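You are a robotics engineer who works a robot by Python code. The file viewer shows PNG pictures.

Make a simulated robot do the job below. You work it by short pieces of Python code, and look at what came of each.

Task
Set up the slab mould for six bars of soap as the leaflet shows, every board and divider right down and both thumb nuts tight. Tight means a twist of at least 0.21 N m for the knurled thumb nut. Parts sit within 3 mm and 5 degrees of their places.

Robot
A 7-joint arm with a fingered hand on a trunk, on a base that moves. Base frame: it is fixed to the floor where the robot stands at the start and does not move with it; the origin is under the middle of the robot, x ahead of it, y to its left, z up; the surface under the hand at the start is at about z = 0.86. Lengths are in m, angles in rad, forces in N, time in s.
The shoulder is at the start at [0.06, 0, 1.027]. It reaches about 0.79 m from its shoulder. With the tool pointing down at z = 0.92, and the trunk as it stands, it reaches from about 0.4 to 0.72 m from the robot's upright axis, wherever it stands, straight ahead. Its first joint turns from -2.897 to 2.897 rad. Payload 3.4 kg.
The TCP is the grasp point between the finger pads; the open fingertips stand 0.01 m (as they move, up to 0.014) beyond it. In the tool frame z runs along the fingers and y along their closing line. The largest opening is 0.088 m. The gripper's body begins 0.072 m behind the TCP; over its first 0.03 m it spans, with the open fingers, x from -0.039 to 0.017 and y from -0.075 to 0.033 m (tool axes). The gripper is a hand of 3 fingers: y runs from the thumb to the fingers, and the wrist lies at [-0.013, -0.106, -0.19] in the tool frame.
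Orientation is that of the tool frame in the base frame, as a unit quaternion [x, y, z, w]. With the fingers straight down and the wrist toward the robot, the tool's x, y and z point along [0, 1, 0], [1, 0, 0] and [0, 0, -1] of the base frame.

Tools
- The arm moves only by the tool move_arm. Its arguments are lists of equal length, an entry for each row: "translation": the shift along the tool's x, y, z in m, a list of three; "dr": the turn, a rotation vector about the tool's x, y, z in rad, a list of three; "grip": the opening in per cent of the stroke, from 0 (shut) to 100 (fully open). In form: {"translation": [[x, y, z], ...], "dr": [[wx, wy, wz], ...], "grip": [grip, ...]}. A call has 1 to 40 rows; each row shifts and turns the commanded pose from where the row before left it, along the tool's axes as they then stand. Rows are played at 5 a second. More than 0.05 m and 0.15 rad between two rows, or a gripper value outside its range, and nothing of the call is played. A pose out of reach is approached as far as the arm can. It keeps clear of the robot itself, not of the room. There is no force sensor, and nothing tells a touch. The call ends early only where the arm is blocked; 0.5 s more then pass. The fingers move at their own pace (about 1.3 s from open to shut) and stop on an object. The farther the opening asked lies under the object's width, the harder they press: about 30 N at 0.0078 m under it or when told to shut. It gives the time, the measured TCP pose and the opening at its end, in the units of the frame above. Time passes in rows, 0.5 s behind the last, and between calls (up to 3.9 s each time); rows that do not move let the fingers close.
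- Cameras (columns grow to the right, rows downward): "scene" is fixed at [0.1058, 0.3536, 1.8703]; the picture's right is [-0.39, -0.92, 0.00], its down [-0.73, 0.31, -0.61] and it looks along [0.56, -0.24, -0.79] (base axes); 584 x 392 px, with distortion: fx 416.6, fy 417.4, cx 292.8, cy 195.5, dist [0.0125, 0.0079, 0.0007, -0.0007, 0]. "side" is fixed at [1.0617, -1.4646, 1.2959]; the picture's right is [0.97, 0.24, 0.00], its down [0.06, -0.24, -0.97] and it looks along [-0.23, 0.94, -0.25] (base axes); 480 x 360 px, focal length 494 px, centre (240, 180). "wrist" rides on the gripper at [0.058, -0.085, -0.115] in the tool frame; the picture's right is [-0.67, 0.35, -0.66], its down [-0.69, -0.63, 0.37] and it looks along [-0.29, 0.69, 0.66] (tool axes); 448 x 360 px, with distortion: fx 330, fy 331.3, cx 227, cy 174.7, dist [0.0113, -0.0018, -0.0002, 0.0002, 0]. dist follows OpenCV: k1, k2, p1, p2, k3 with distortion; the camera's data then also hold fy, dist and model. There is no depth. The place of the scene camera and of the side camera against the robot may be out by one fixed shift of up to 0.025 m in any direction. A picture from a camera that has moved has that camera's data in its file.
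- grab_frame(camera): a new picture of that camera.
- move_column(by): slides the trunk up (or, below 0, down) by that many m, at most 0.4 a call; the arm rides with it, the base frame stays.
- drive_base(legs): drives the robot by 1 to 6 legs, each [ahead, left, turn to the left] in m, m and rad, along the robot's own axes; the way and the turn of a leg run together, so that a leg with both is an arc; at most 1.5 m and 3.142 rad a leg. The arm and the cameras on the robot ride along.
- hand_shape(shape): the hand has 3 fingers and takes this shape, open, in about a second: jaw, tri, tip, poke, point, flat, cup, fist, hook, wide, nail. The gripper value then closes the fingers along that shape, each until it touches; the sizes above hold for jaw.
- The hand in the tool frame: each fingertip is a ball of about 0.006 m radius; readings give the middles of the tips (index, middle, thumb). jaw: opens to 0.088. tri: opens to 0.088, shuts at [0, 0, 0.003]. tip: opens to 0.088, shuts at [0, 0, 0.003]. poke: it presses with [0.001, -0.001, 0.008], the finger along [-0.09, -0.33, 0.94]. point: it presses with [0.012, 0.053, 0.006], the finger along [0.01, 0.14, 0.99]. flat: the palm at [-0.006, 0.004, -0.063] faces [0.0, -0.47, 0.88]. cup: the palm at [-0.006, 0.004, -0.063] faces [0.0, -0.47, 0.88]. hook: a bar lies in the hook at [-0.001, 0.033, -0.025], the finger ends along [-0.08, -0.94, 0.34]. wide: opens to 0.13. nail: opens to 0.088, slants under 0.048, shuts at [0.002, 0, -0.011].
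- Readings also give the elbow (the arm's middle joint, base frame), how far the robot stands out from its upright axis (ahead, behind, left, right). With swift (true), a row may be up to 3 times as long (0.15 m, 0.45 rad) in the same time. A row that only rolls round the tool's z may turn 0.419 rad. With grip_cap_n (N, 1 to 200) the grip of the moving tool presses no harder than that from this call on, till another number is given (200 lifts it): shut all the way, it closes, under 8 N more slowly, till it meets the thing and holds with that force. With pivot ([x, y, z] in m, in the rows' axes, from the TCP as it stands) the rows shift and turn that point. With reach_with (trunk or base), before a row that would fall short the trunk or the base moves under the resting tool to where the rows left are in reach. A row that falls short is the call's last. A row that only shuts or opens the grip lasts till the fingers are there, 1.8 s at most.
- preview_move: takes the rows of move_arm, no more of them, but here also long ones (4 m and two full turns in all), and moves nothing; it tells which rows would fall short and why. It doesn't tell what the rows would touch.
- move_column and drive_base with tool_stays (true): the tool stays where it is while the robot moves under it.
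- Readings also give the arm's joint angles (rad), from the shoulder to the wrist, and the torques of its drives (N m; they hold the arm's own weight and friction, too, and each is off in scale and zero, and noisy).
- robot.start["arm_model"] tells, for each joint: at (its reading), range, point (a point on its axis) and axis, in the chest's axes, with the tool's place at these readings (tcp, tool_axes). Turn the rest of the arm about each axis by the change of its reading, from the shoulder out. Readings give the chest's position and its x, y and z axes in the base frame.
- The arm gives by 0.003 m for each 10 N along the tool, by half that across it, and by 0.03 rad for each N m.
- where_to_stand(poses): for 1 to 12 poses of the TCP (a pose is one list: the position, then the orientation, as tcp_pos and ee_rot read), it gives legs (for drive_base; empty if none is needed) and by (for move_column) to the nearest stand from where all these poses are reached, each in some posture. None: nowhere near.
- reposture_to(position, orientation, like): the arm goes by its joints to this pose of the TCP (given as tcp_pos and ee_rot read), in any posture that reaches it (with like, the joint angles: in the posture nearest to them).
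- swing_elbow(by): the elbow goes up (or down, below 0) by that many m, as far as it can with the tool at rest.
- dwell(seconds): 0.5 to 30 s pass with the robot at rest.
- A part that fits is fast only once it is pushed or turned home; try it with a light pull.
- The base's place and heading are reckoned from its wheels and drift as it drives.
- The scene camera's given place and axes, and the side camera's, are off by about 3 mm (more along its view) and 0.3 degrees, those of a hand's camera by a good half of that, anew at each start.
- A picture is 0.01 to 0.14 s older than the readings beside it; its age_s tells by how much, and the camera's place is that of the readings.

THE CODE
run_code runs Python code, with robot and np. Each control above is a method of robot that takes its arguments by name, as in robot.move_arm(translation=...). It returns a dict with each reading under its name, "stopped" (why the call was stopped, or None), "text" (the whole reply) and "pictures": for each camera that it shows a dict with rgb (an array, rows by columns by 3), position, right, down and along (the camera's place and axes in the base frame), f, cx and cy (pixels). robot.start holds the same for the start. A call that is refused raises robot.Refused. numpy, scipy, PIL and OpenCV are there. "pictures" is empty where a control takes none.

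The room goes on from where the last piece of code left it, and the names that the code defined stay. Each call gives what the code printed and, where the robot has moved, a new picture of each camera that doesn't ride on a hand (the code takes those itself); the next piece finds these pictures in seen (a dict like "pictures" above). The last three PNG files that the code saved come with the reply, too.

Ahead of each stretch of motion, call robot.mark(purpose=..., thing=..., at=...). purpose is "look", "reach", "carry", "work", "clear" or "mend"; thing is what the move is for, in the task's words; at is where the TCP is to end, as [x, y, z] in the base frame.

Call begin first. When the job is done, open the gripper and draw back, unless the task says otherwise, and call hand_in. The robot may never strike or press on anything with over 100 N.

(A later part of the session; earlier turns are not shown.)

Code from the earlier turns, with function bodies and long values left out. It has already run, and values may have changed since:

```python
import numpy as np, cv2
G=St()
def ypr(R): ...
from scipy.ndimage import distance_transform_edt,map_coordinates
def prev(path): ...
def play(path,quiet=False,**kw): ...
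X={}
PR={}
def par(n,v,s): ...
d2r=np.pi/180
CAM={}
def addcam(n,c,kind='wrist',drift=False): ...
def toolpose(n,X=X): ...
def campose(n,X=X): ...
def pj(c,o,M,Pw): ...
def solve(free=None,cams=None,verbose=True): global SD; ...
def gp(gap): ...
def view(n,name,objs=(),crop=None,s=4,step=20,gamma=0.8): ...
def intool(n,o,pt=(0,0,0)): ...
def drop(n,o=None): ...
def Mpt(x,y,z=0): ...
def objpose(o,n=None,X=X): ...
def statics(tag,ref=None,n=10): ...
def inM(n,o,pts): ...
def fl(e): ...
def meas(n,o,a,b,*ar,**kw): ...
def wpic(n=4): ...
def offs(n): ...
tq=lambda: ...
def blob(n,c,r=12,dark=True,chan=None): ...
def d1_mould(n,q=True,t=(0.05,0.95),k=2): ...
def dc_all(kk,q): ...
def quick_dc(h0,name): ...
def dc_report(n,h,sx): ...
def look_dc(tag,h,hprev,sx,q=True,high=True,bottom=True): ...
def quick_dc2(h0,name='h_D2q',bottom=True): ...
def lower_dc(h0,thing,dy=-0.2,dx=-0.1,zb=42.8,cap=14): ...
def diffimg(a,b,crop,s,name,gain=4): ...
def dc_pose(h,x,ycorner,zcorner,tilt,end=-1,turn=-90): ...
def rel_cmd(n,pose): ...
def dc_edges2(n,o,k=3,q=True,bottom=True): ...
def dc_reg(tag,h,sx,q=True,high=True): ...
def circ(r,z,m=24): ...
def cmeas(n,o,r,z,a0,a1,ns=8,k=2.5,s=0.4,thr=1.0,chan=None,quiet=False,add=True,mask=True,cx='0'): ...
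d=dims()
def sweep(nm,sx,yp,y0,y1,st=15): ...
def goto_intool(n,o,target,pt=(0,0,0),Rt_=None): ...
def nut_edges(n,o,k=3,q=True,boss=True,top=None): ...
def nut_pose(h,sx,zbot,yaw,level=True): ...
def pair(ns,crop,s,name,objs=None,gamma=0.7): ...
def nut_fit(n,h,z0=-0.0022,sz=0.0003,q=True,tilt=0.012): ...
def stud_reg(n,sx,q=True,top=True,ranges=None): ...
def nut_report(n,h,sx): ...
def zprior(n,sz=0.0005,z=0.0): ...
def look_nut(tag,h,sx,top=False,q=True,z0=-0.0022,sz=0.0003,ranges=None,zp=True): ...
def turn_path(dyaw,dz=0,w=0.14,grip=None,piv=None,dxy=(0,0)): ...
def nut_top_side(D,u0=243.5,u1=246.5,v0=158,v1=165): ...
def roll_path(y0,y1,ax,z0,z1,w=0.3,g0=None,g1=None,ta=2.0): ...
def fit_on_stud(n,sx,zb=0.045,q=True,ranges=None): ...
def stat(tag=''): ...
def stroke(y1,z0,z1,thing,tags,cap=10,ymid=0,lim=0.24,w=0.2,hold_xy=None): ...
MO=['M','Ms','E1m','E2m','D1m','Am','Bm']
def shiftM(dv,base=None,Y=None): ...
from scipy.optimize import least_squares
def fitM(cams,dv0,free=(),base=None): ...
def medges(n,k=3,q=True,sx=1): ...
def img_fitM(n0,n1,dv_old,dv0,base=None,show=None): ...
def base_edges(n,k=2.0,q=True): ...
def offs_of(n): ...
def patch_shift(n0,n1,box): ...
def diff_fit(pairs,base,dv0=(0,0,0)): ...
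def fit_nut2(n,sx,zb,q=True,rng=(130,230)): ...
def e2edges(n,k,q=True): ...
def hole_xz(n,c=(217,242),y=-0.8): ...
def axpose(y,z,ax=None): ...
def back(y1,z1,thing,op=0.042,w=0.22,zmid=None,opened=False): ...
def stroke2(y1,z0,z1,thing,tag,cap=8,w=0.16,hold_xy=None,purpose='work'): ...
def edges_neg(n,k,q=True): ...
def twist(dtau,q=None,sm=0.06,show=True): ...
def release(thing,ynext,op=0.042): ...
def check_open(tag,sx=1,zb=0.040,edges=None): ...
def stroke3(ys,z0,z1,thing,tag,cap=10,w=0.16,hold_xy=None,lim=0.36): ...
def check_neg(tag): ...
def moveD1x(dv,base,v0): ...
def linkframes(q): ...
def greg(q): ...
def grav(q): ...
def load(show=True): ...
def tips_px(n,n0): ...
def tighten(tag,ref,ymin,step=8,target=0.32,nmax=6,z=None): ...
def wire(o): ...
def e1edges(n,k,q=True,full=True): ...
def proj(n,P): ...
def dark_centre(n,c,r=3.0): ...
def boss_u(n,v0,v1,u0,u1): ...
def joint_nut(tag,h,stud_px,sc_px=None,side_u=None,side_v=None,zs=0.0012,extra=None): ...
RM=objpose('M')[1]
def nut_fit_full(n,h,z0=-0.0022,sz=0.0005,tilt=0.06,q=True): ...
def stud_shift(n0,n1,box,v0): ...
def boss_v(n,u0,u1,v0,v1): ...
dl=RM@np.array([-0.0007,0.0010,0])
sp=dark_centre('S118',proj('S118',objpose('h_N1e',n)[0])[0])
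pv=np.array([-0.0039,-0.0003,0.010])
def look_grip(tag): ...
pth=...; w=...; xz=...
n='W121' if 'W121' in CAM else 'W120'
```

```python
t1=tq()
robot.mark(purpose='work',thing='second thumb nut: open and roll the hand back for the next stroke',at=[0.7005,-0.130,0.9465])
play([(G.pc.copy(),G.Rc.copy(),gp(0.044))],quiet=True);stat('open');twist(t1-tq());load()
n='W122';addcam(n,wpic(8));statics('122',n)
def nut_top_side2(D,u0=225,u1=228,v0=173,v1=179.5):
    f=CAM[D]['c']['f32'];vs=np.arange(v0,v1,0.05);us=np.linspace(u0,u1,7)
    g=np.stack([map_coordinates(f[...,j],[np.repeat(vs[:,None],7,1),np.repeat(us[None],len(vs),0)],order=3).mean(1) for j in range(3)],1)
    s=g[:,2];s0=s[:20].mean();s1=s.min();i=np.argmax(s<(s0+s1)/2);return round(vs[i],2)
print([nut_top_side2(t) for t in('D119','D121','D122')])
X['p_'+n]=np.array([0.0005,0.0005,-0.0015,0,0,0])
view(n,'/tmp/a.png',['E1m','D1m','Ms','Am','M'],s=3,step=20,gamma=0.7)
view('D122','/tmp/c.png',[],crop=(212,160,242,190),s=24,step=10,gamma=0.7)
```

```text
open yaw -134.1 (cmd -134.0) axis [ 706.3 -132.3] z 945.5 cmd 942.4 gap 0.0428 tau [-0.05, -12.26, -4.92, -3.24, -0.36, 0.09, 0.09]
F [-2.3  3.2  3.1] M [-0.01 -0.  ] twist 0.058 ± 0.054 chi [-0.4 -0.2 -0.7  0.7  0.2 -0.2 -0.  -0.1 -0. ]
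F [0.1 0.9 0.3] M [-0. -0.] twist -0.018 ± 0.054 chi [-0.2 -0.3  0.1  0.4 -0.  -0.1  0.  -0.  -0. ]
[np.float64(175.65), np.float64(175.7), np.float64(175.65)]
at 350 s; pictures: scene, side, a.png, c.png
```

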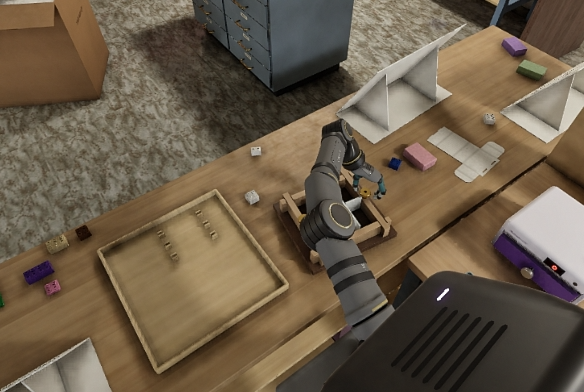

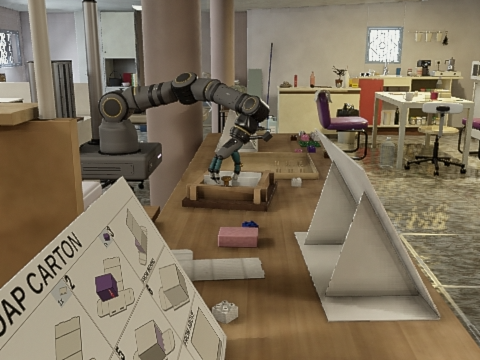

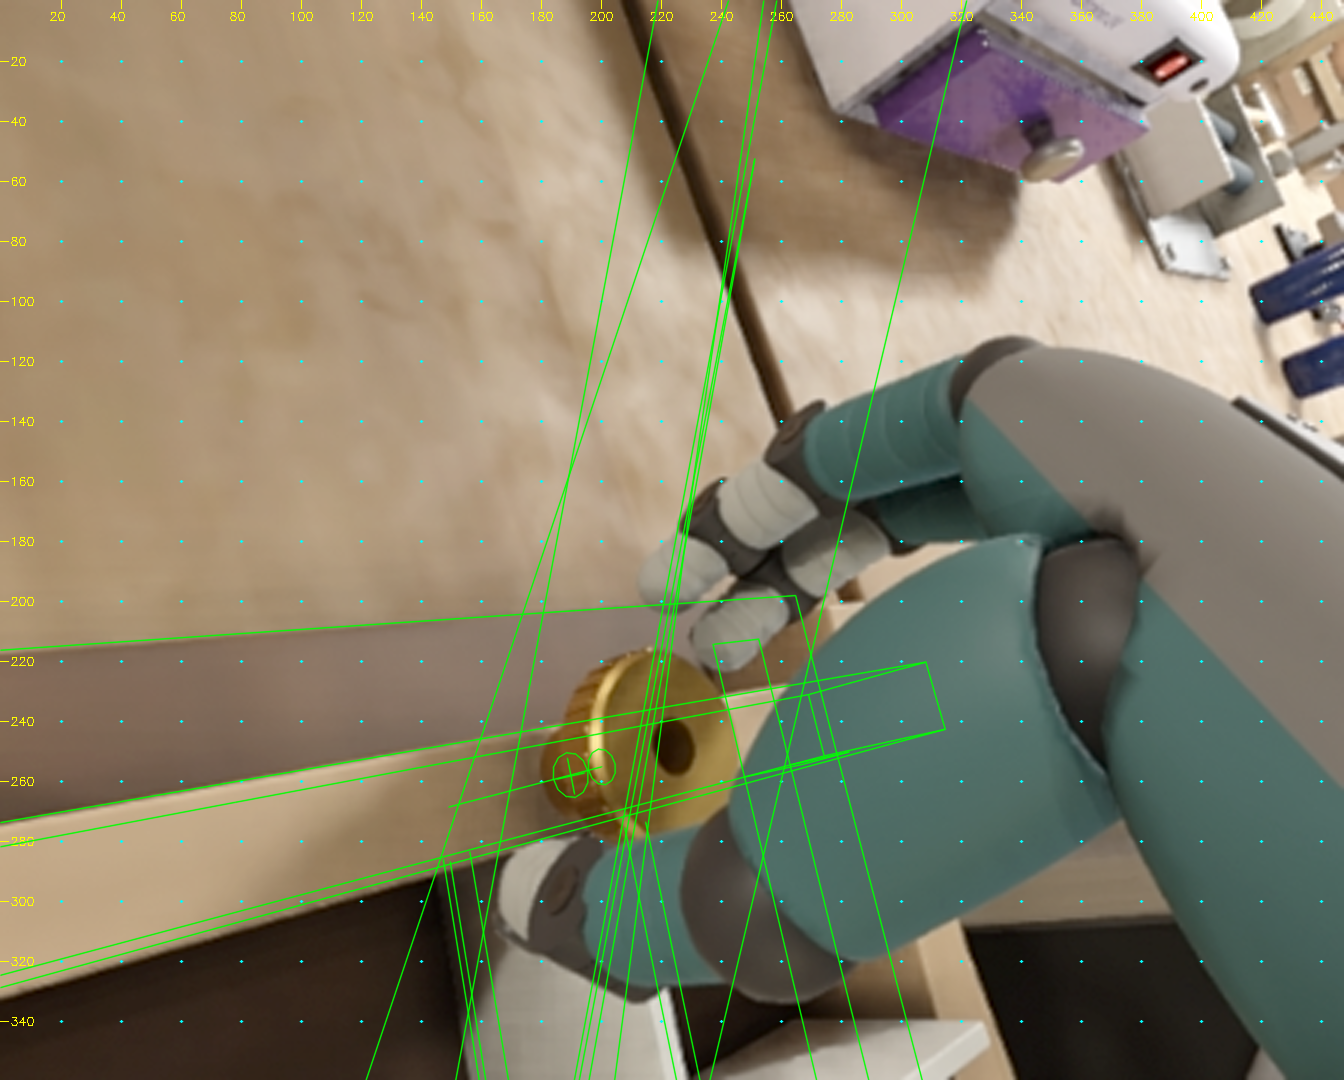

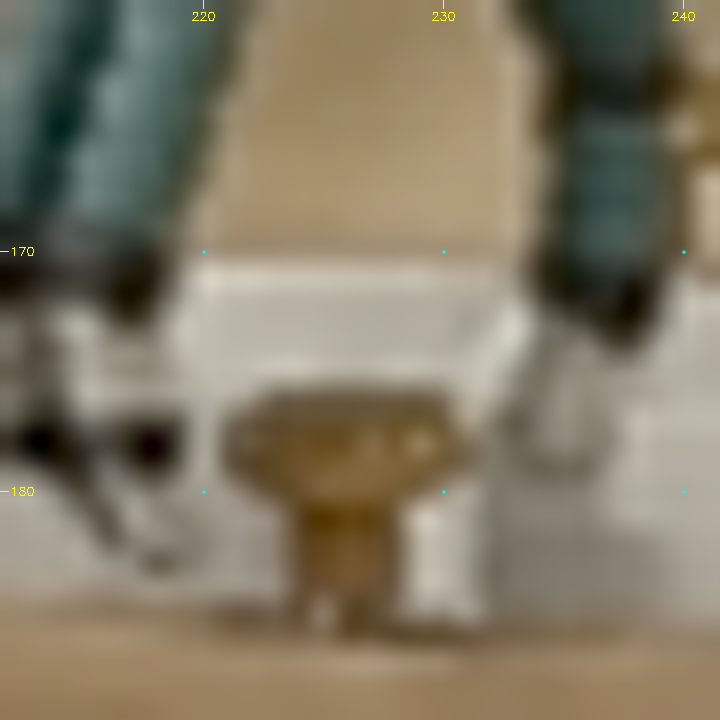

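```python
def fit_nut2(n,sx,zb,q=True,dy=None):
    o='nut_'+n;dy=(-0.0006 if sx<0 else 0) if dy is None else dy
    par(o,np.r_[Mpt(sx*d.Ns,dy,zb+d.Hn),0,0,0],[0.0003,0.0003,0.005,0.001,0.01,0.01])
    for kk in (6,3,2):
        drop(n,o);cmeas(n,o,'Rh','0',0,330,12,s=0.3,k=kk,quiet=q or kk>2,mask=False)
        solve([o,'p_'+n],[n],False)
    e=inM(n,o,[[0,0,-d.Hn]])[0]-[sx*d.Ns*1000,0,0];print('nut bottom in M',e.round(2),'±%.1f'%(SD[o][2]*1000),'top in tool',intool(n,o).round(2),'p',(X['p_'+n][:3]*1000).round(1),'actual-cmd',(offs(n)[0]*1000).round(1))
    return o
def e1neg(n,k,q=True):
    for o in MO+['D1x']: drop(n,o)
    kw=dict(k=k,s=0.5,quiet=q)
    meas(n,'E1m','-Le/2,-Te/2,0','Le/2,-Te/2,0',0.56,0.8,ns=10,thr=3,**kw)
    meas(n,'M','-Bx/2,-By/2,0','-Bx/2,By/2,0',0.15,0.5,ns=8,thr=1.5,**kw)
n='W122'
PR['p_'+n]=(np.array([0.0005,0.0005,-0.0015,0,0,0]),np.array([0.001]*3+[0.12*d2r]*3))
for kk in(4,2): e1neg(n,kk,kk>2);solve(['p_'+n],[n],False)
o=fit_nut2(n,-1,0.0445,q=False)
print(Mpt(-d.Ns,-0.0006,0),ypr(G.Rc))
```

```text
W122 E1m -Le/2,-Te/2,0 | Le/2,-Te/2,0 [0.5, 0.2, 0.3, 0.1, 0.1, -0.1, 0.0, -0.1, -0.1, -0.2]
W122 M -Bx/2,-By/2,0 | -Bx/2,By/2,0 [0.4, 0.4, 0.1, 0.0, 0.1, -0.3]
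W122 nut_W122 Rh 0 [0.0, 0.1, 0.2, 0.0, 0.1, 0.2, -0.0, 0.2, 0.1, 0.1, 0.0, 0.2]
nut bottom in M [-0.06 -0.59 44.34] ±1.1 top in tool [-4.4  -2.59 -4.06] p [-0.5  0.5 -0.8] actual-cmd [0.9 2.8 2.5]
[ 0.7041 -0.1267  0.8816] [-134.0235    1.1394   -2.3603]
at 350 s; pictures: none, as the robot has not moved
```

```python
PIV=np.array([-0.0003,-0.0006,0.])
STUD=Mpt(-d.Ns,-0.0006,0)[:2]
SAX=STUD-[0.0017,0.0033]
def e1pos(n,k,q=True):
    for o in MO+['D1x']: drop(n,o)
    kw=dict(k=k,s=0.5,quiet=q)
    meas(n,'E1m','-Le/2,Te/2,0','Le/2,Te/2,0',0.17,0.42,ns=10,thr=3,**kw)
    meas(n,'M','-Bx/2,-By/2,0','-Bx/2,By/2,0',0.4,0.7,ns=8,thr=1.5,**kw)
def check_r(tag,zb,edges,want=(-0.3,-0.6,-1.0),p0=(0.0004,0.0008,-0.0017)):
    n='W'+tag;addcam(n,wpic(6))
    PR['p_'+n]=(np.r_[p0,0,0,0],np.array([0.0008]*3+[0.12*d2r]*3));X['p_'+n]=PR['p_'+n][0].copy()
    for kk in(4,2): edges(n,kk,True);solve(['p_'+n],[n],False)
    o=fit_nut2(n,-1,zb);e=intool(n,o)-np.array(want);print('tool error',e.round(1));return e
back(84,0.9468,'second thumb nut',op=0.044,w=0.26,zmid=0.002,opened=True)
e=check_r('123o',0.0443,e1pos);load()
view('W123o','/tmp/a.png',['E1m','nut_W123o'],crop=(100,170,280,330),s=5,step=10,gamma=0.7)
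```

```text
back yaw 83.8 (cmd 84.0) axis [ 704.8 -127.7] z 948.9 cmd 946.8 gap 0.0428 tau [-0.45, -12.55, 2.09, -4.34, 0.45, 0.28, 0.09]
nut bottom in M [-0.17 -0.76 43.16] ±0.5 top in tool [ 0.65  0.13 -0.09] p [ 0.  -0.1 -0.4] actual-cmd [2.6 2.2 1.1]
tool error [1.  0.7 0.9]
F [0.5 0.3 0.9] M [-0.01 -0.  ] twist -0.020 ± 0.053 chi [ 0.1 -0.9  0.   1.  -0.2 -0.3  0.  -0.2 -0. ]
at 354 s; pictures: scene, side, a.png
```

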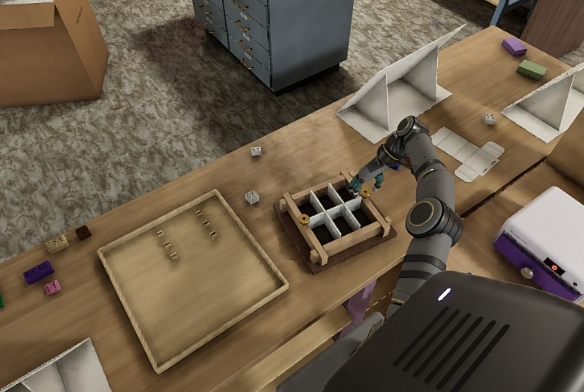

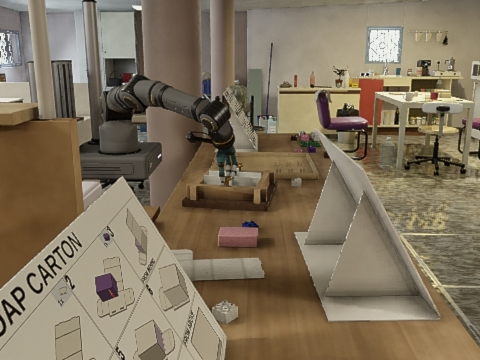

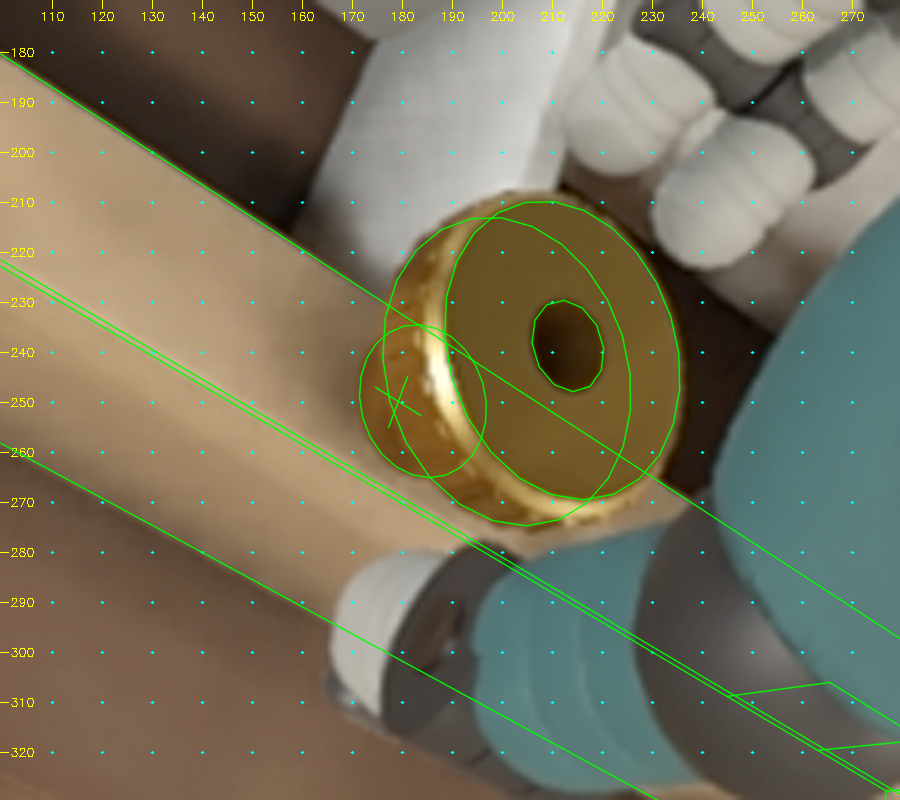

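```python
def stroke4(ys,z0,z1,tag,cap=7,w=0.17,dxy=(0,0),thing='second thumb nut',tlim=0.2):
    y0=ypr(G.Rc)[0]
    robot.mark(purpose='work',thing=thing+': grip and screw it down',at=axpose(ys[-1],z1)[0].tolist())
    p,R=axpose(y0,z0,SAX+np.array(dxy)/1000)
    rows=[(p,R,0)] if np.linalg.norm(p-G.pc)<0.0004 else [(p,R,gp(0.039)),(p,R,0)]
    play(rows,quiet=True,grip_cap_n=cap);stat('closed');look_grip(tag+'c')
    f=lambda y:z0+(z1-z0)*(y-y0)/(ys[-1]-y0);a=y0;ok=True
    for i,b in enumerate(ys):
        play(roll_path(a,b,SAX,f(a),f(b),w=w),quiet=True);stat('at');a=b
        t=tag+'_%d'%i;xz,wr=look_grip(t)
        if G.r['finger_gap']<0.0195 or xz[0]<-3.8 or xz[0]>2.5 or xz[1]>1.8 or np.linalg.norm(wr[:2])>5.5 or wr[5]>tlim: print('STOP');ok=False;break
    statics(tag,'W'+t);return ok,'W'+t
ok,n=stroke4([-30,-138],0.9460,0.9448,'124')
pair(['W124c',n],(130,160,290,330),4,'/tmp/a.png')
pair(['S122','S124'],(265,165,405,285),5,'/tmp/b.png')
```

```text
closed yaw 83.7 (cmd 84.0) axis [ 704.7 -128.1] z 948.5 cmd 946.0 gap 0.0242 tau [-0.14, -13.04, 2.25, -4.34, 0.44, 0.31, 0.14]
   gap 0.0242 nut [ 1.1 -1.9] [214.3 238.5] F [0.8 0.  0.2] M [-0.01 -0.  ] twist 0.027 ± 0.053 chi [-0.2 -0.6 -0.4  0.4 -0.  -0.1  0.  -0.1 -0. ]
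at yaw -30.1 (cmd -30.0) axis [ 704.1 -129. ] z 949.3 cmd 945.4 gap 0.024 tau [-0.44, -9.45, -1.55, -6.16, 0.13, -0.85, 0.18]
   gap 0.024 nut [-3.6 -3.9] [224.2 244.1] F [-0.6  2.1 -0.1] M [ 0.   -0.01] twist 0.090 ± 0.061 chi [ 0.5 -0.2  0.3  0.3  1.  -0.2 -0.4  0.1 -0.1]
at yaw -138.2 (cmd -138.0) axis [ 703.9 -127.6] z 948.7 cmd 944.8 gap 0.0237 tau [1.18, -11.17, -5.71, -2.72, -0.58, -0.02, 0.19]
   gap 0.0237 nut [-2.4 -6.2] [225.8 241.3] F [1.3 2.3 1.1] M [-0.   -0.01] twist 0.060 ± 0.054 chi [-0.9 -1.3  0.8  1.7 -0.3 -0.5  0.1 -0.  -0.2]
at 363 s; pictures: scene, side, a.png, b.png
```

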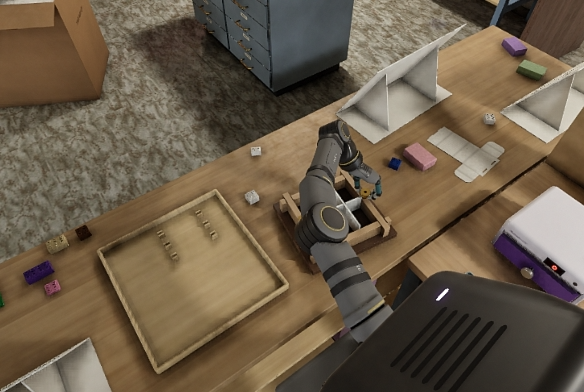

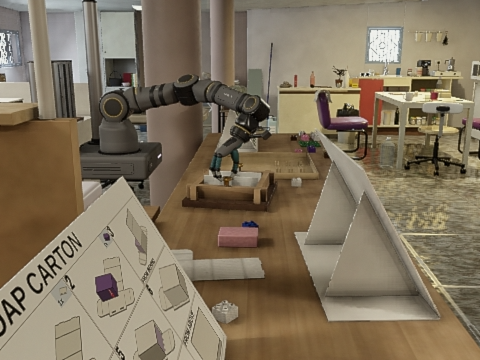

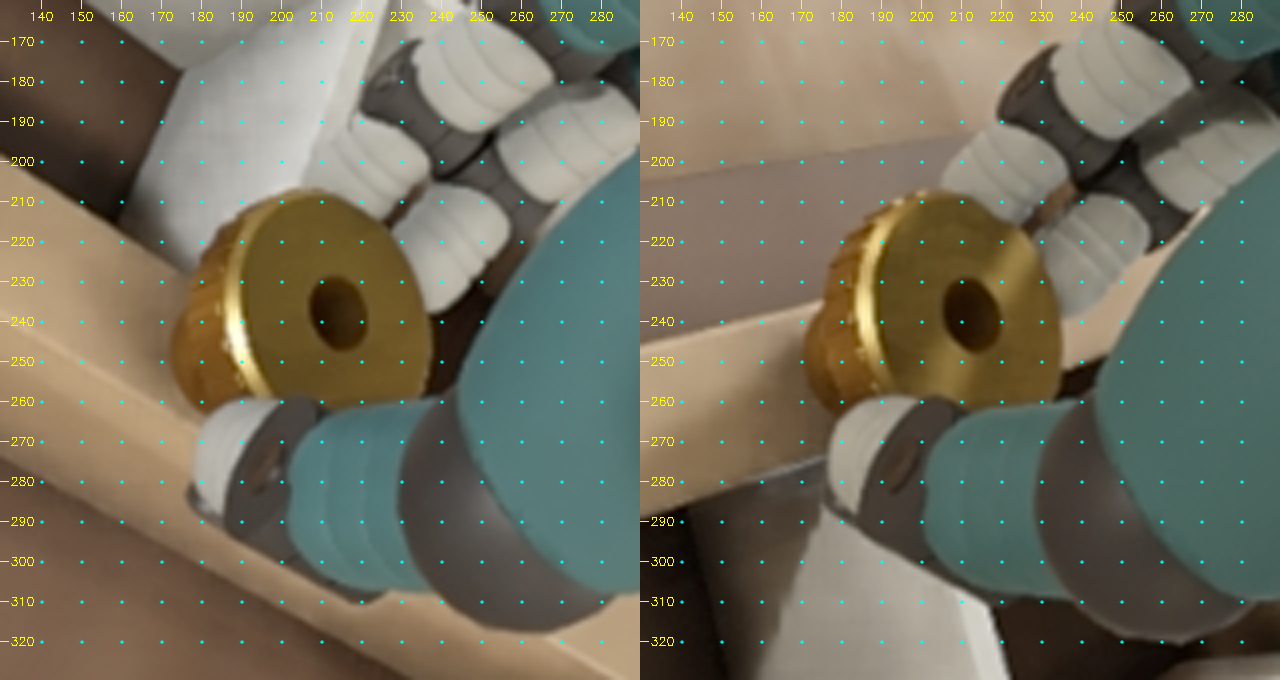

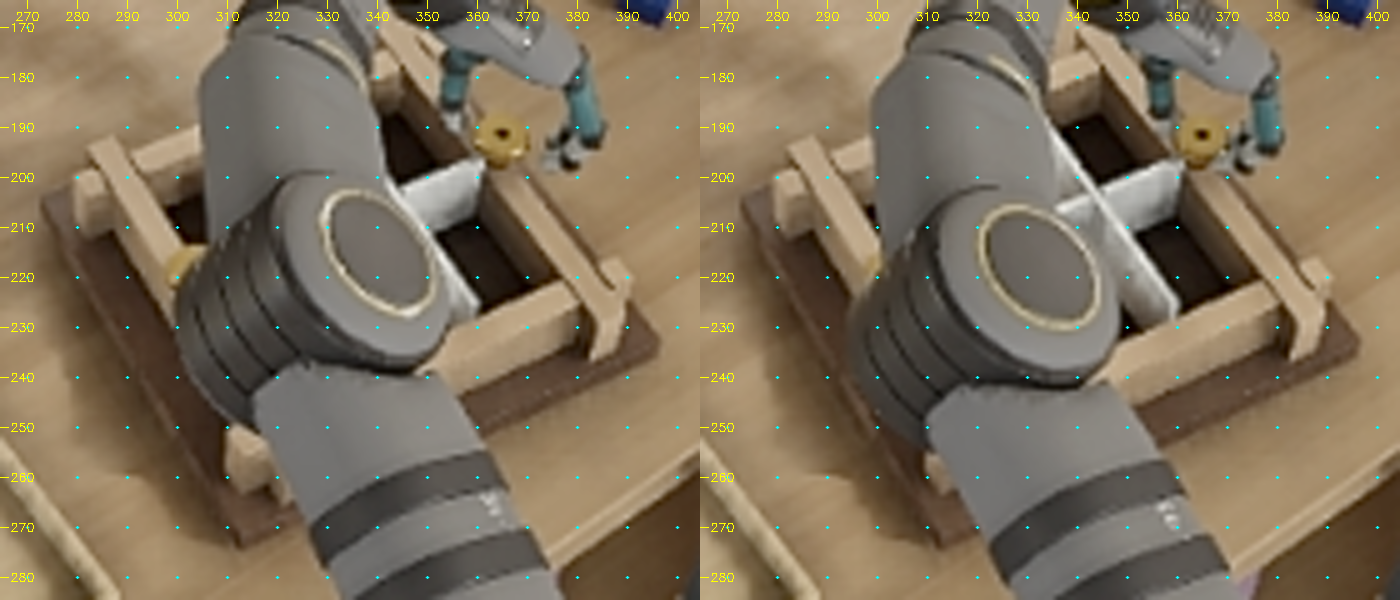

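```python
from scipy.ndimage import gaussian_filter
def find_hole(n):
    f=CAM[n]['c']['f32'];g=f[...,0]+f[...,1];s=gaussian_filter(g,2.5)/ (gaussian_filter(g,8)+5)
    sub=s[228:256,204:232];i=np.unravel_index(sub.argmin(),sub.shape);return (204+i[1],228+i[0])
def hole_xz(n,c=None,y=-0.5):
    uv=blob(n,find_hole(n),12)[0];uv=blob(n,uv,12)[0];c_=CAM[n]['c'];p,R=toolpose(n);c0,M_=campose(n)
    s=least_squares(lambda v:pj(c_,c0,M_,(p+R@np.array([v[0],y,v[1]])/1000)[None])[0]-uv,[-1.,-1.]);return s.x.round(1),uv.round(1)
for t in('W124c','W124_0','W124_1','W121','W109c'): print(t,hole_xz(t))
SAX=STUD-[0.0020,0.0028]
back(84,0.9452,'second thumb nut',op=0.043,w=0.26,zmid=0.002)
e=check_r('125o',0.0425,e1pos)
if np.abs(e).max()<2.0:
    z0=G.pc[2]-np.clip(e[2]/1000,-0.0015,0.0015)
    ok,n=stroke4([-30,-138],z0,z0-0.0015,'125')
    pair(['W125c',n],(130,160,290,330),4,'/tmp/a.png')
    pair(['S124','S125'],(265,165,405,285),5,'/tmp/b.png')
```

```text
W124c (array([ 1.2, -1.7]), array([214. , 238.1]))
W124_0 (array([ 1.2, -0.2]), array([212. , 238.8]))
W124_1 (array([ 1.4, -0.6]), array([212.3, 238.3]))
W121 (array([-5.8, -1.5]), array([224.2, 247.9]))
W109c (array([-0.5, -2. ]), array([217. , 240.2]))
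back yaw 83.9 (cmd 84.0) axis [ 702.2 -129.1] z 948.8 cmd 945.2 gap 0.0429 tau [-0.5, -12.67, 1.7, -4.72, 0.45, 0.31, 0.07]
nut bottom in M [-0.18 -0.78 42.41] ±0.5 top in tool [-1.25  1.18  0.33] p [-0.2  0.1 -1.5] actual-cmd [1.  0.9 2.4]
tool error [-1.   1.8  1.3]
closed yaw 83.9 (cmd 84.0) axis [ 702.6 -129.2] z 947.1 cmd 943.9 gap 0.024 tau [0.17, -13.06, 1.74, -4.86, 0.47, 0.19, 0.09]
   gap 0.024 nut [-0.5 -2.1] [217.2 240.2] F [ 0.2 -0.3  0.3] M [-0.03 -0.01] twist 0.011 ± 0.053 chi [-1.2 -0.8 -0.5  0.1 -0.5 -0.1  0.2 -0.5 -0.2]
at yaw -30.3 (cmd -30.0) axis [ 702.8 -127.7] z 945.9 cmd 943.1 gap 0.0236 tau [2.51, -9.54, -3.73, -4.52, -0.02, -0.77, -0.06]
   gap 0.0236 nut [ 0.9 -2.3] [215.4 238.2] F [-5.6 -1.2 -1.2] M [-0.01  0.  ] twist 0.055 ± 0.061 chi [-1.1  0.7 -1.2 -1.1 -1.3  0.6  0.5 -0.2  0.1]
STOP
at 373 s; pictures: scene, side, a.png, b.png
```

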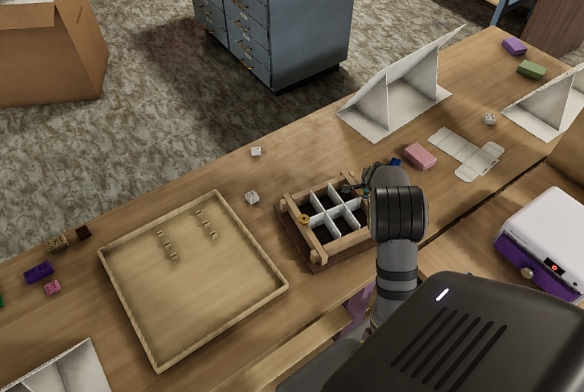

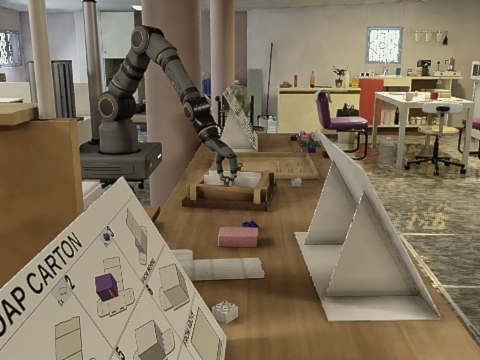

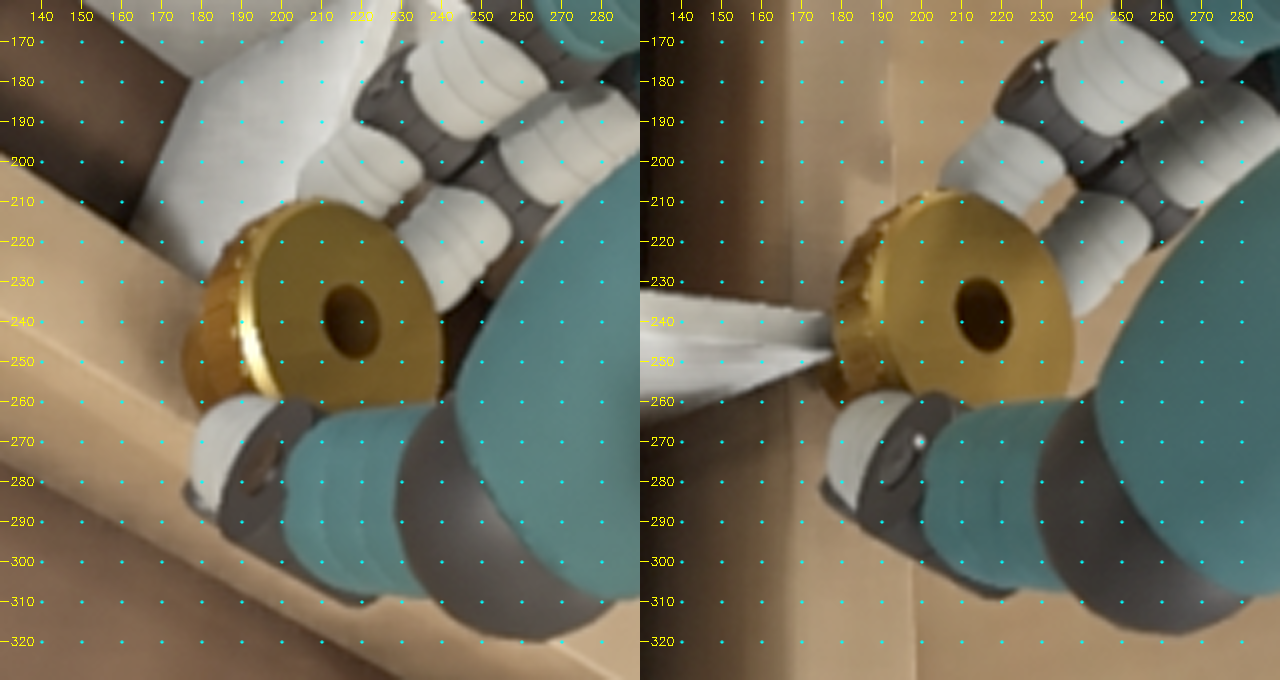

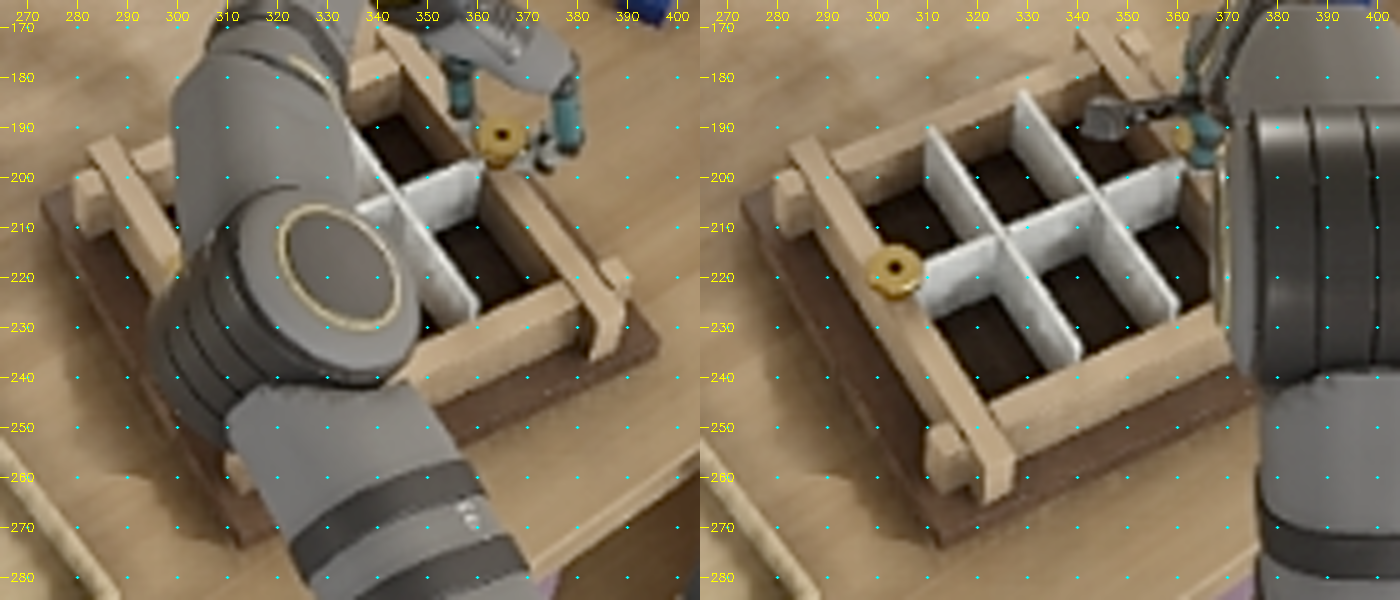

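```python
SAX=SAX+[0.0007,0.0013]
play(roll_path(-30,-138,SAX,G.pc[2],G.pc[2]-0.0003,w=0.17),quiet=True);stat('at');xz,wr=look_grip('125_1')
statics('125','W125_1')
if G.r['finger_gap']>0.0195 and -3.5<xz[0]<3.5:
    back(84,0.9440,'second thumb nut',op=0.043,w=0.26,zmid=0.002)
    e=check_r('126o',0.0417,e1pos)
pair(['W125c','W125_1'],(130,160,290,330),4,'/tmp/a.png')
pair(['S124','S125'],(265,165,405,285),5,'/tmp/b.png')
```

```text
at yaw -138.1 (cmd -138.0) axis [ 703.  -125.4] z 944.6 cmd 942.8 gap 0.0243 tau [-0.03, -11.87, -4.78, -2.14, -0.2, 0.51, 0.04]
   gap 0.0243 nut [ 1.4 -1.6] [213.6 237.8] F [-1.8  0.9  0.8] M [ 0.01 -0.01] twist 0.016 ± 0.054 chi [-1.   0.3 -0.1  0.5 -0.3 -0.2  0.1  0.2 -0.2]
back yaw 83.7 (cmd 84.0) axis [ 703.9 -127.9] z 947.7 cmd 944.0 gap 0.0429 tau [-0.45, -12.77, 1.08, -5.2, 0.43, 0.3, 0.08]
nut bottom in M [-0.24 -0.84 41.78] ±0.5 top in tool [-1.44 -0.22 -0.32] p [-0.5  0.1 -1.6] actual-cmd [0.3 0.9 2.3]
tool error [-1.1  0.4  0.7]
at 382 s; pictures: scene, side, a.png, b.png
```

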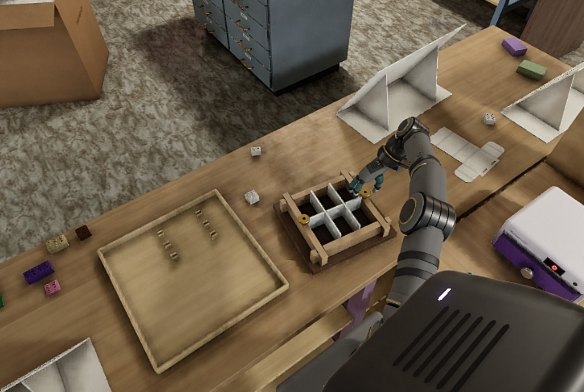

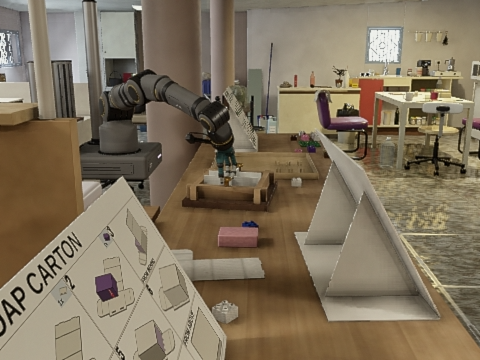

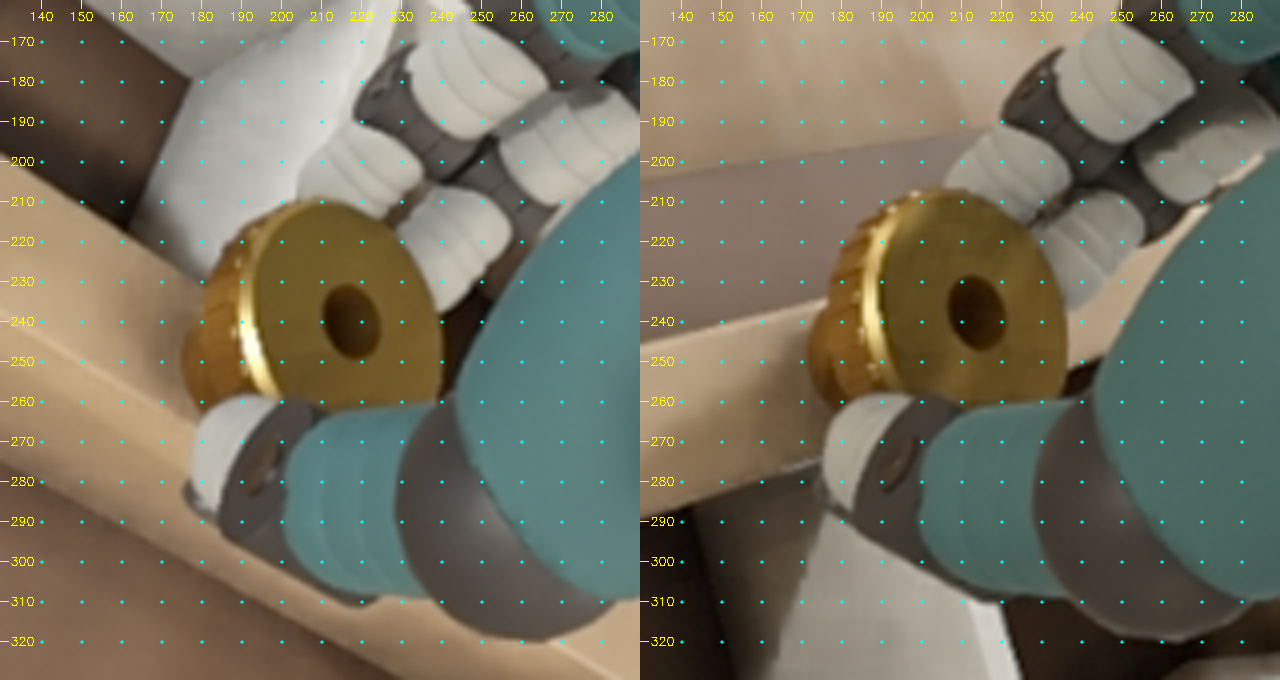

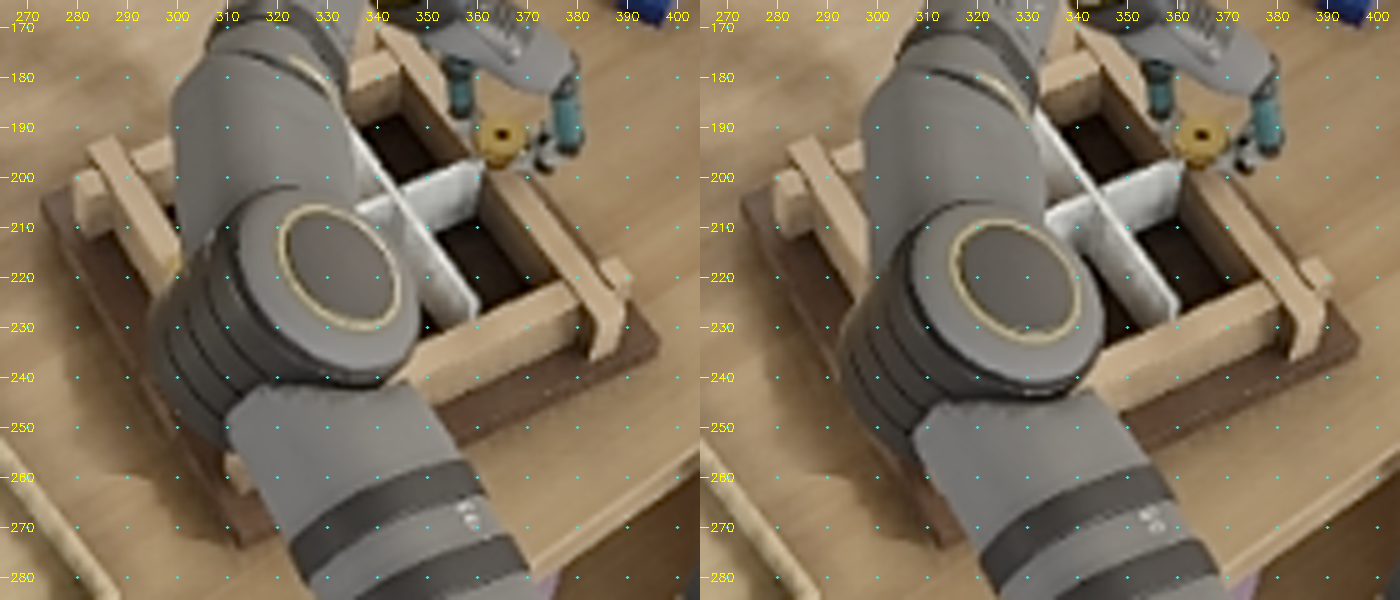

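```python
SAX=SAX+[0.0009,0.0002]
ok,n=stroke4([-30,-138],0.9438,0.9430,'126')
if ok:
    back(84,0.9436,'second thumb nut',op=0.043,w=0.26,zmid=0.002)
    e=check_r('127o',0.041,e1pos)
pair(['W126c',n],(130,160,290,330),4,'/tmp/a.png')
pair(['S125','S126'],(265,165,405,285),5,'/tmp/b.png')
```

```text
closed yaw 83.7 (cmd 84.0) axis [ 704.7 -126.9] z 947.0 cmd 943.8 gap 0.0235 tau [0.46, -13.15, 0.74, -5.41, 0.3, 0.11, 0.06]
   gap 0.0235 nut [-0.1  0.4] [213.2 241. ] F [ 0.1 -1.3  0.5] M [-0.03 -0.01] twist -0.009 ± 0.053 chi [-1.  -0.8  0.   0.2 -0.6 -0.1  0.2 -0.5 -0.2]
at yaw -30.4 (cmd -30.0) axis [ 704.9 -128.3] z 947.8 cmd 943.4 gap 0.0229 tau [-0.99, -9.47, -1.27, -5.31, 0.16, -0.11, 0.17]
   gap 0.0229 nut [-0.9  1.3] [213.1 242.5] F [ 0.5 -2.1 -1.9] M [ 0.01 -0.  ] twist 0.066 ± 0.061 chi [ 0.  -0.3  0.1  0.6  0.9 -0.3 -0.4  0.1 -0. ]
at yaw -138.4 (cmd -138.0) axis [ 704.  -126.8] z 946.0 cmd 943.0 gap 0.023 tau [-0.67, -11.53, -4.74, -2.3, -0.03, 0.76, 0.04]
   gap 0.023 nut [0.  0.9] [212.2 241. ] F [-3.  -0.1  0.5] M [-0.   -0.01] twist 0.068 ± 0.054 chi [-0.9 -0.6  0.3  1.3 -0.1 -0.4  0.  -0.  -0.1]
back yaw 83.7 (cmd 84.0) axis [ 703.5 -127.7] z 948.2 cmd 943.6 gap 0.042 tau [-0.43, -12.9, 0.72, -5.31, 0.43, 0.32, 0.13]
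nut bottom in M [-0.17 -0.77 40.83] ±0.5 top in tool [-1.02 -0.76  0.25] p [-0.2 -0.  -1.5] actual-cmd [-0.2  1.3  2.3]
tool error [-0.7 -0.2  1.2]
at 396 s; pictures: scene, side, a.png, b.png
```

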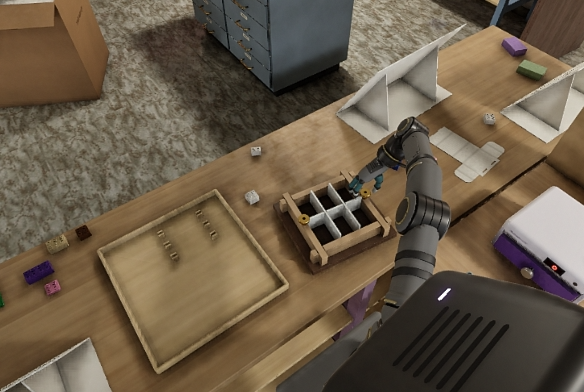

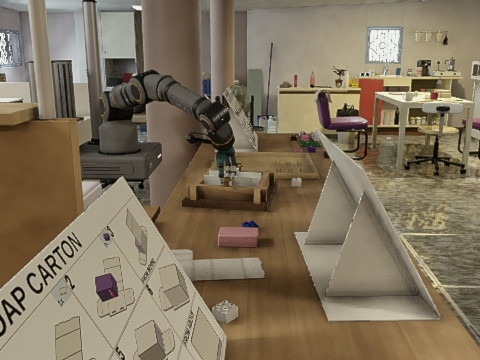

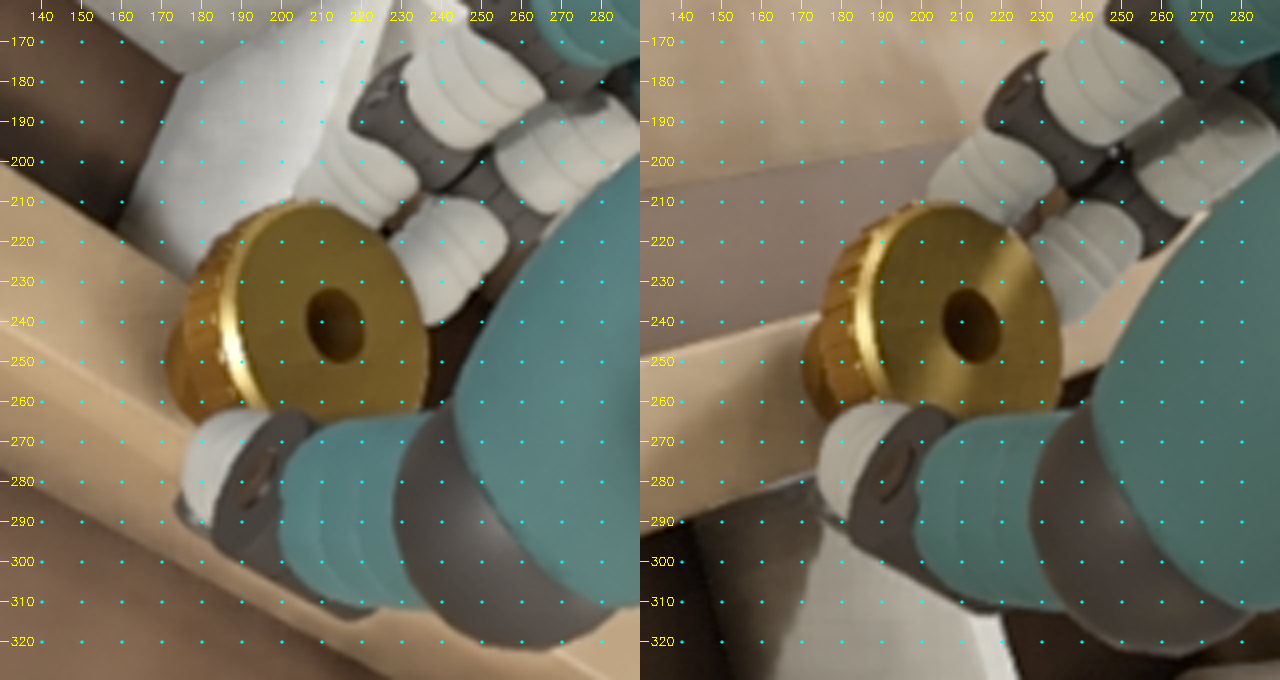

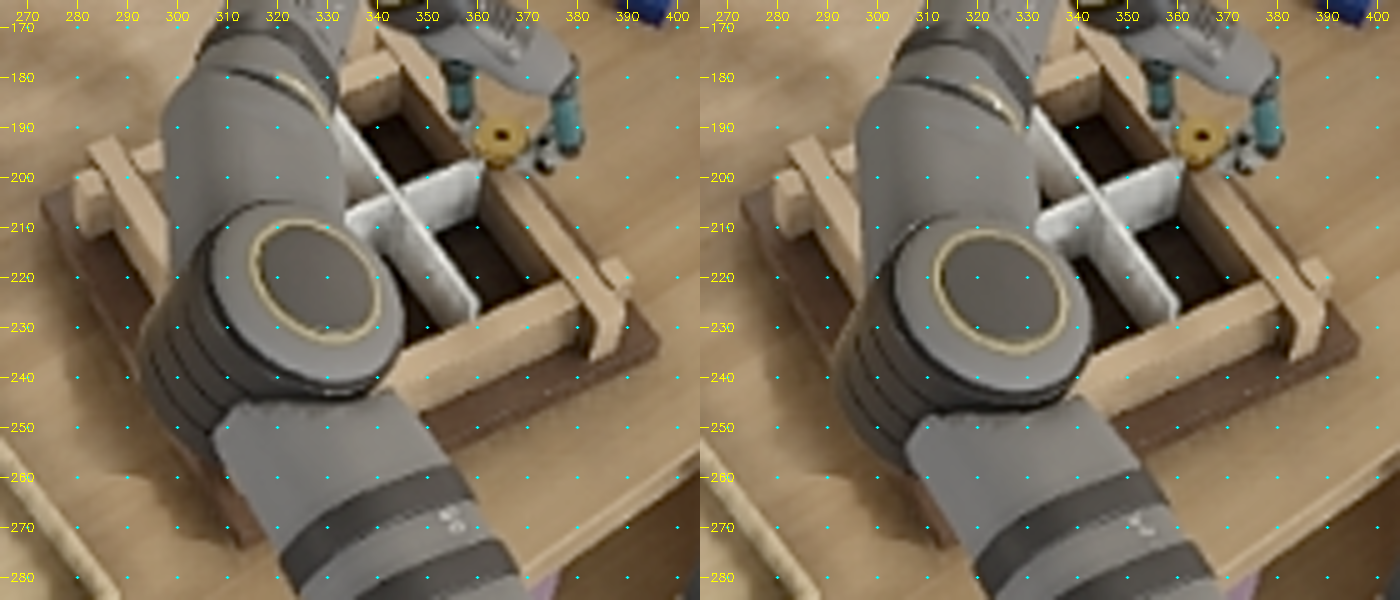

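```python
SAX=SAX+[0.0003,-0.0002]
ok,n=stroke4([-30,-138],0.9426,0.9418,'127')
if ok:
    back(56,0.9420,'second thumb nut',op=0.043,w=0.26,zmid=0.003)
    e=check_r('128o',0.040,e1pos)
    view('W128o','/tmp/c.png',['E1m','M','nut_W128o'],s=2,step=20,gamma=0.7)
pair(['W127c',n],(130,160,290,330),4,'/tmp/a.png')
pair(['S126','S127'],(265,165,405,285),5,'/tmp/b.png')
```

```text
closed yaw 83.7 (cmd 84.0) axis [ 705.  -126.6] z 947.0 cmd 942.6 gap 0.0242 tau [0.58, -13.41, 0.41, -5.39, 0.28, 0.04, 0.05]
   gap 0.0242 nut [-0.8  1.4] [212.8 242.4] F [-0.1 -1.4  0.6] M [-0.03 -0.02] twist -0.006 ± 0.053 chi [-1.3 -0.3 -0.2 -0.5 -0.7 -0.   0.2 -0.5 -0.3]
at yaw -30.2 (cmd -30.0) axis [ 704.8 -128.1] z 945.2 cmd 942.2 gap 0.0229 tau [0.57, -8.35, -2.62, -3.96, -0.06, -0.24, 0.06]
   gap 0.0229 nut [-1.1  1.2] [213.5 242.7] F [-2.6 -2.5  0.3] M [-0.   -0.01] twist 0.086 ± 0.061 chi [ 0.1  0.1 -0.3 -0.1  0.8  0.2 -0.3 -0.  -0.1]
at yaw -138.1 (cmd -138.0) axis [ 703.7 -127.3] z 945.5 cmd 941.8 gap 0.0222 tau [-1.31, -12.2, -4.61, -2.71, 0.28, 0.44, 0.05]
   gap 0.0222 nut [-0.8  1.4] [212.9 242.5] F [-2.  -1.9  0.5] M [ 0.01 -0.01] twist 0.063 ± 0.054 chi [-0.9  0.   0.1  0.7 -0.2 -0.2  0.1  0.1 -0.2]
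back yaw 55.9 (cmd 56.0) axis [ 702.9 -128.2] z 946.3 cmd 942.0 gap 0.0428 tau [-0.25, -11.67, 0.79, -5.39, 0.44, 0.23, 0.06]
nut bottom in M [-0.19 -0.66 40.07] ±0.7 top in tool [-0.83  0.24 -0.14] p [ 0.4  0.3 -2.2] actual-cmd [-0.8  0.9  2.8]
tool error [-0.5  0.8  0.9]
at 410 s; pictures: scene, side, c.png, a.png, b.png
```

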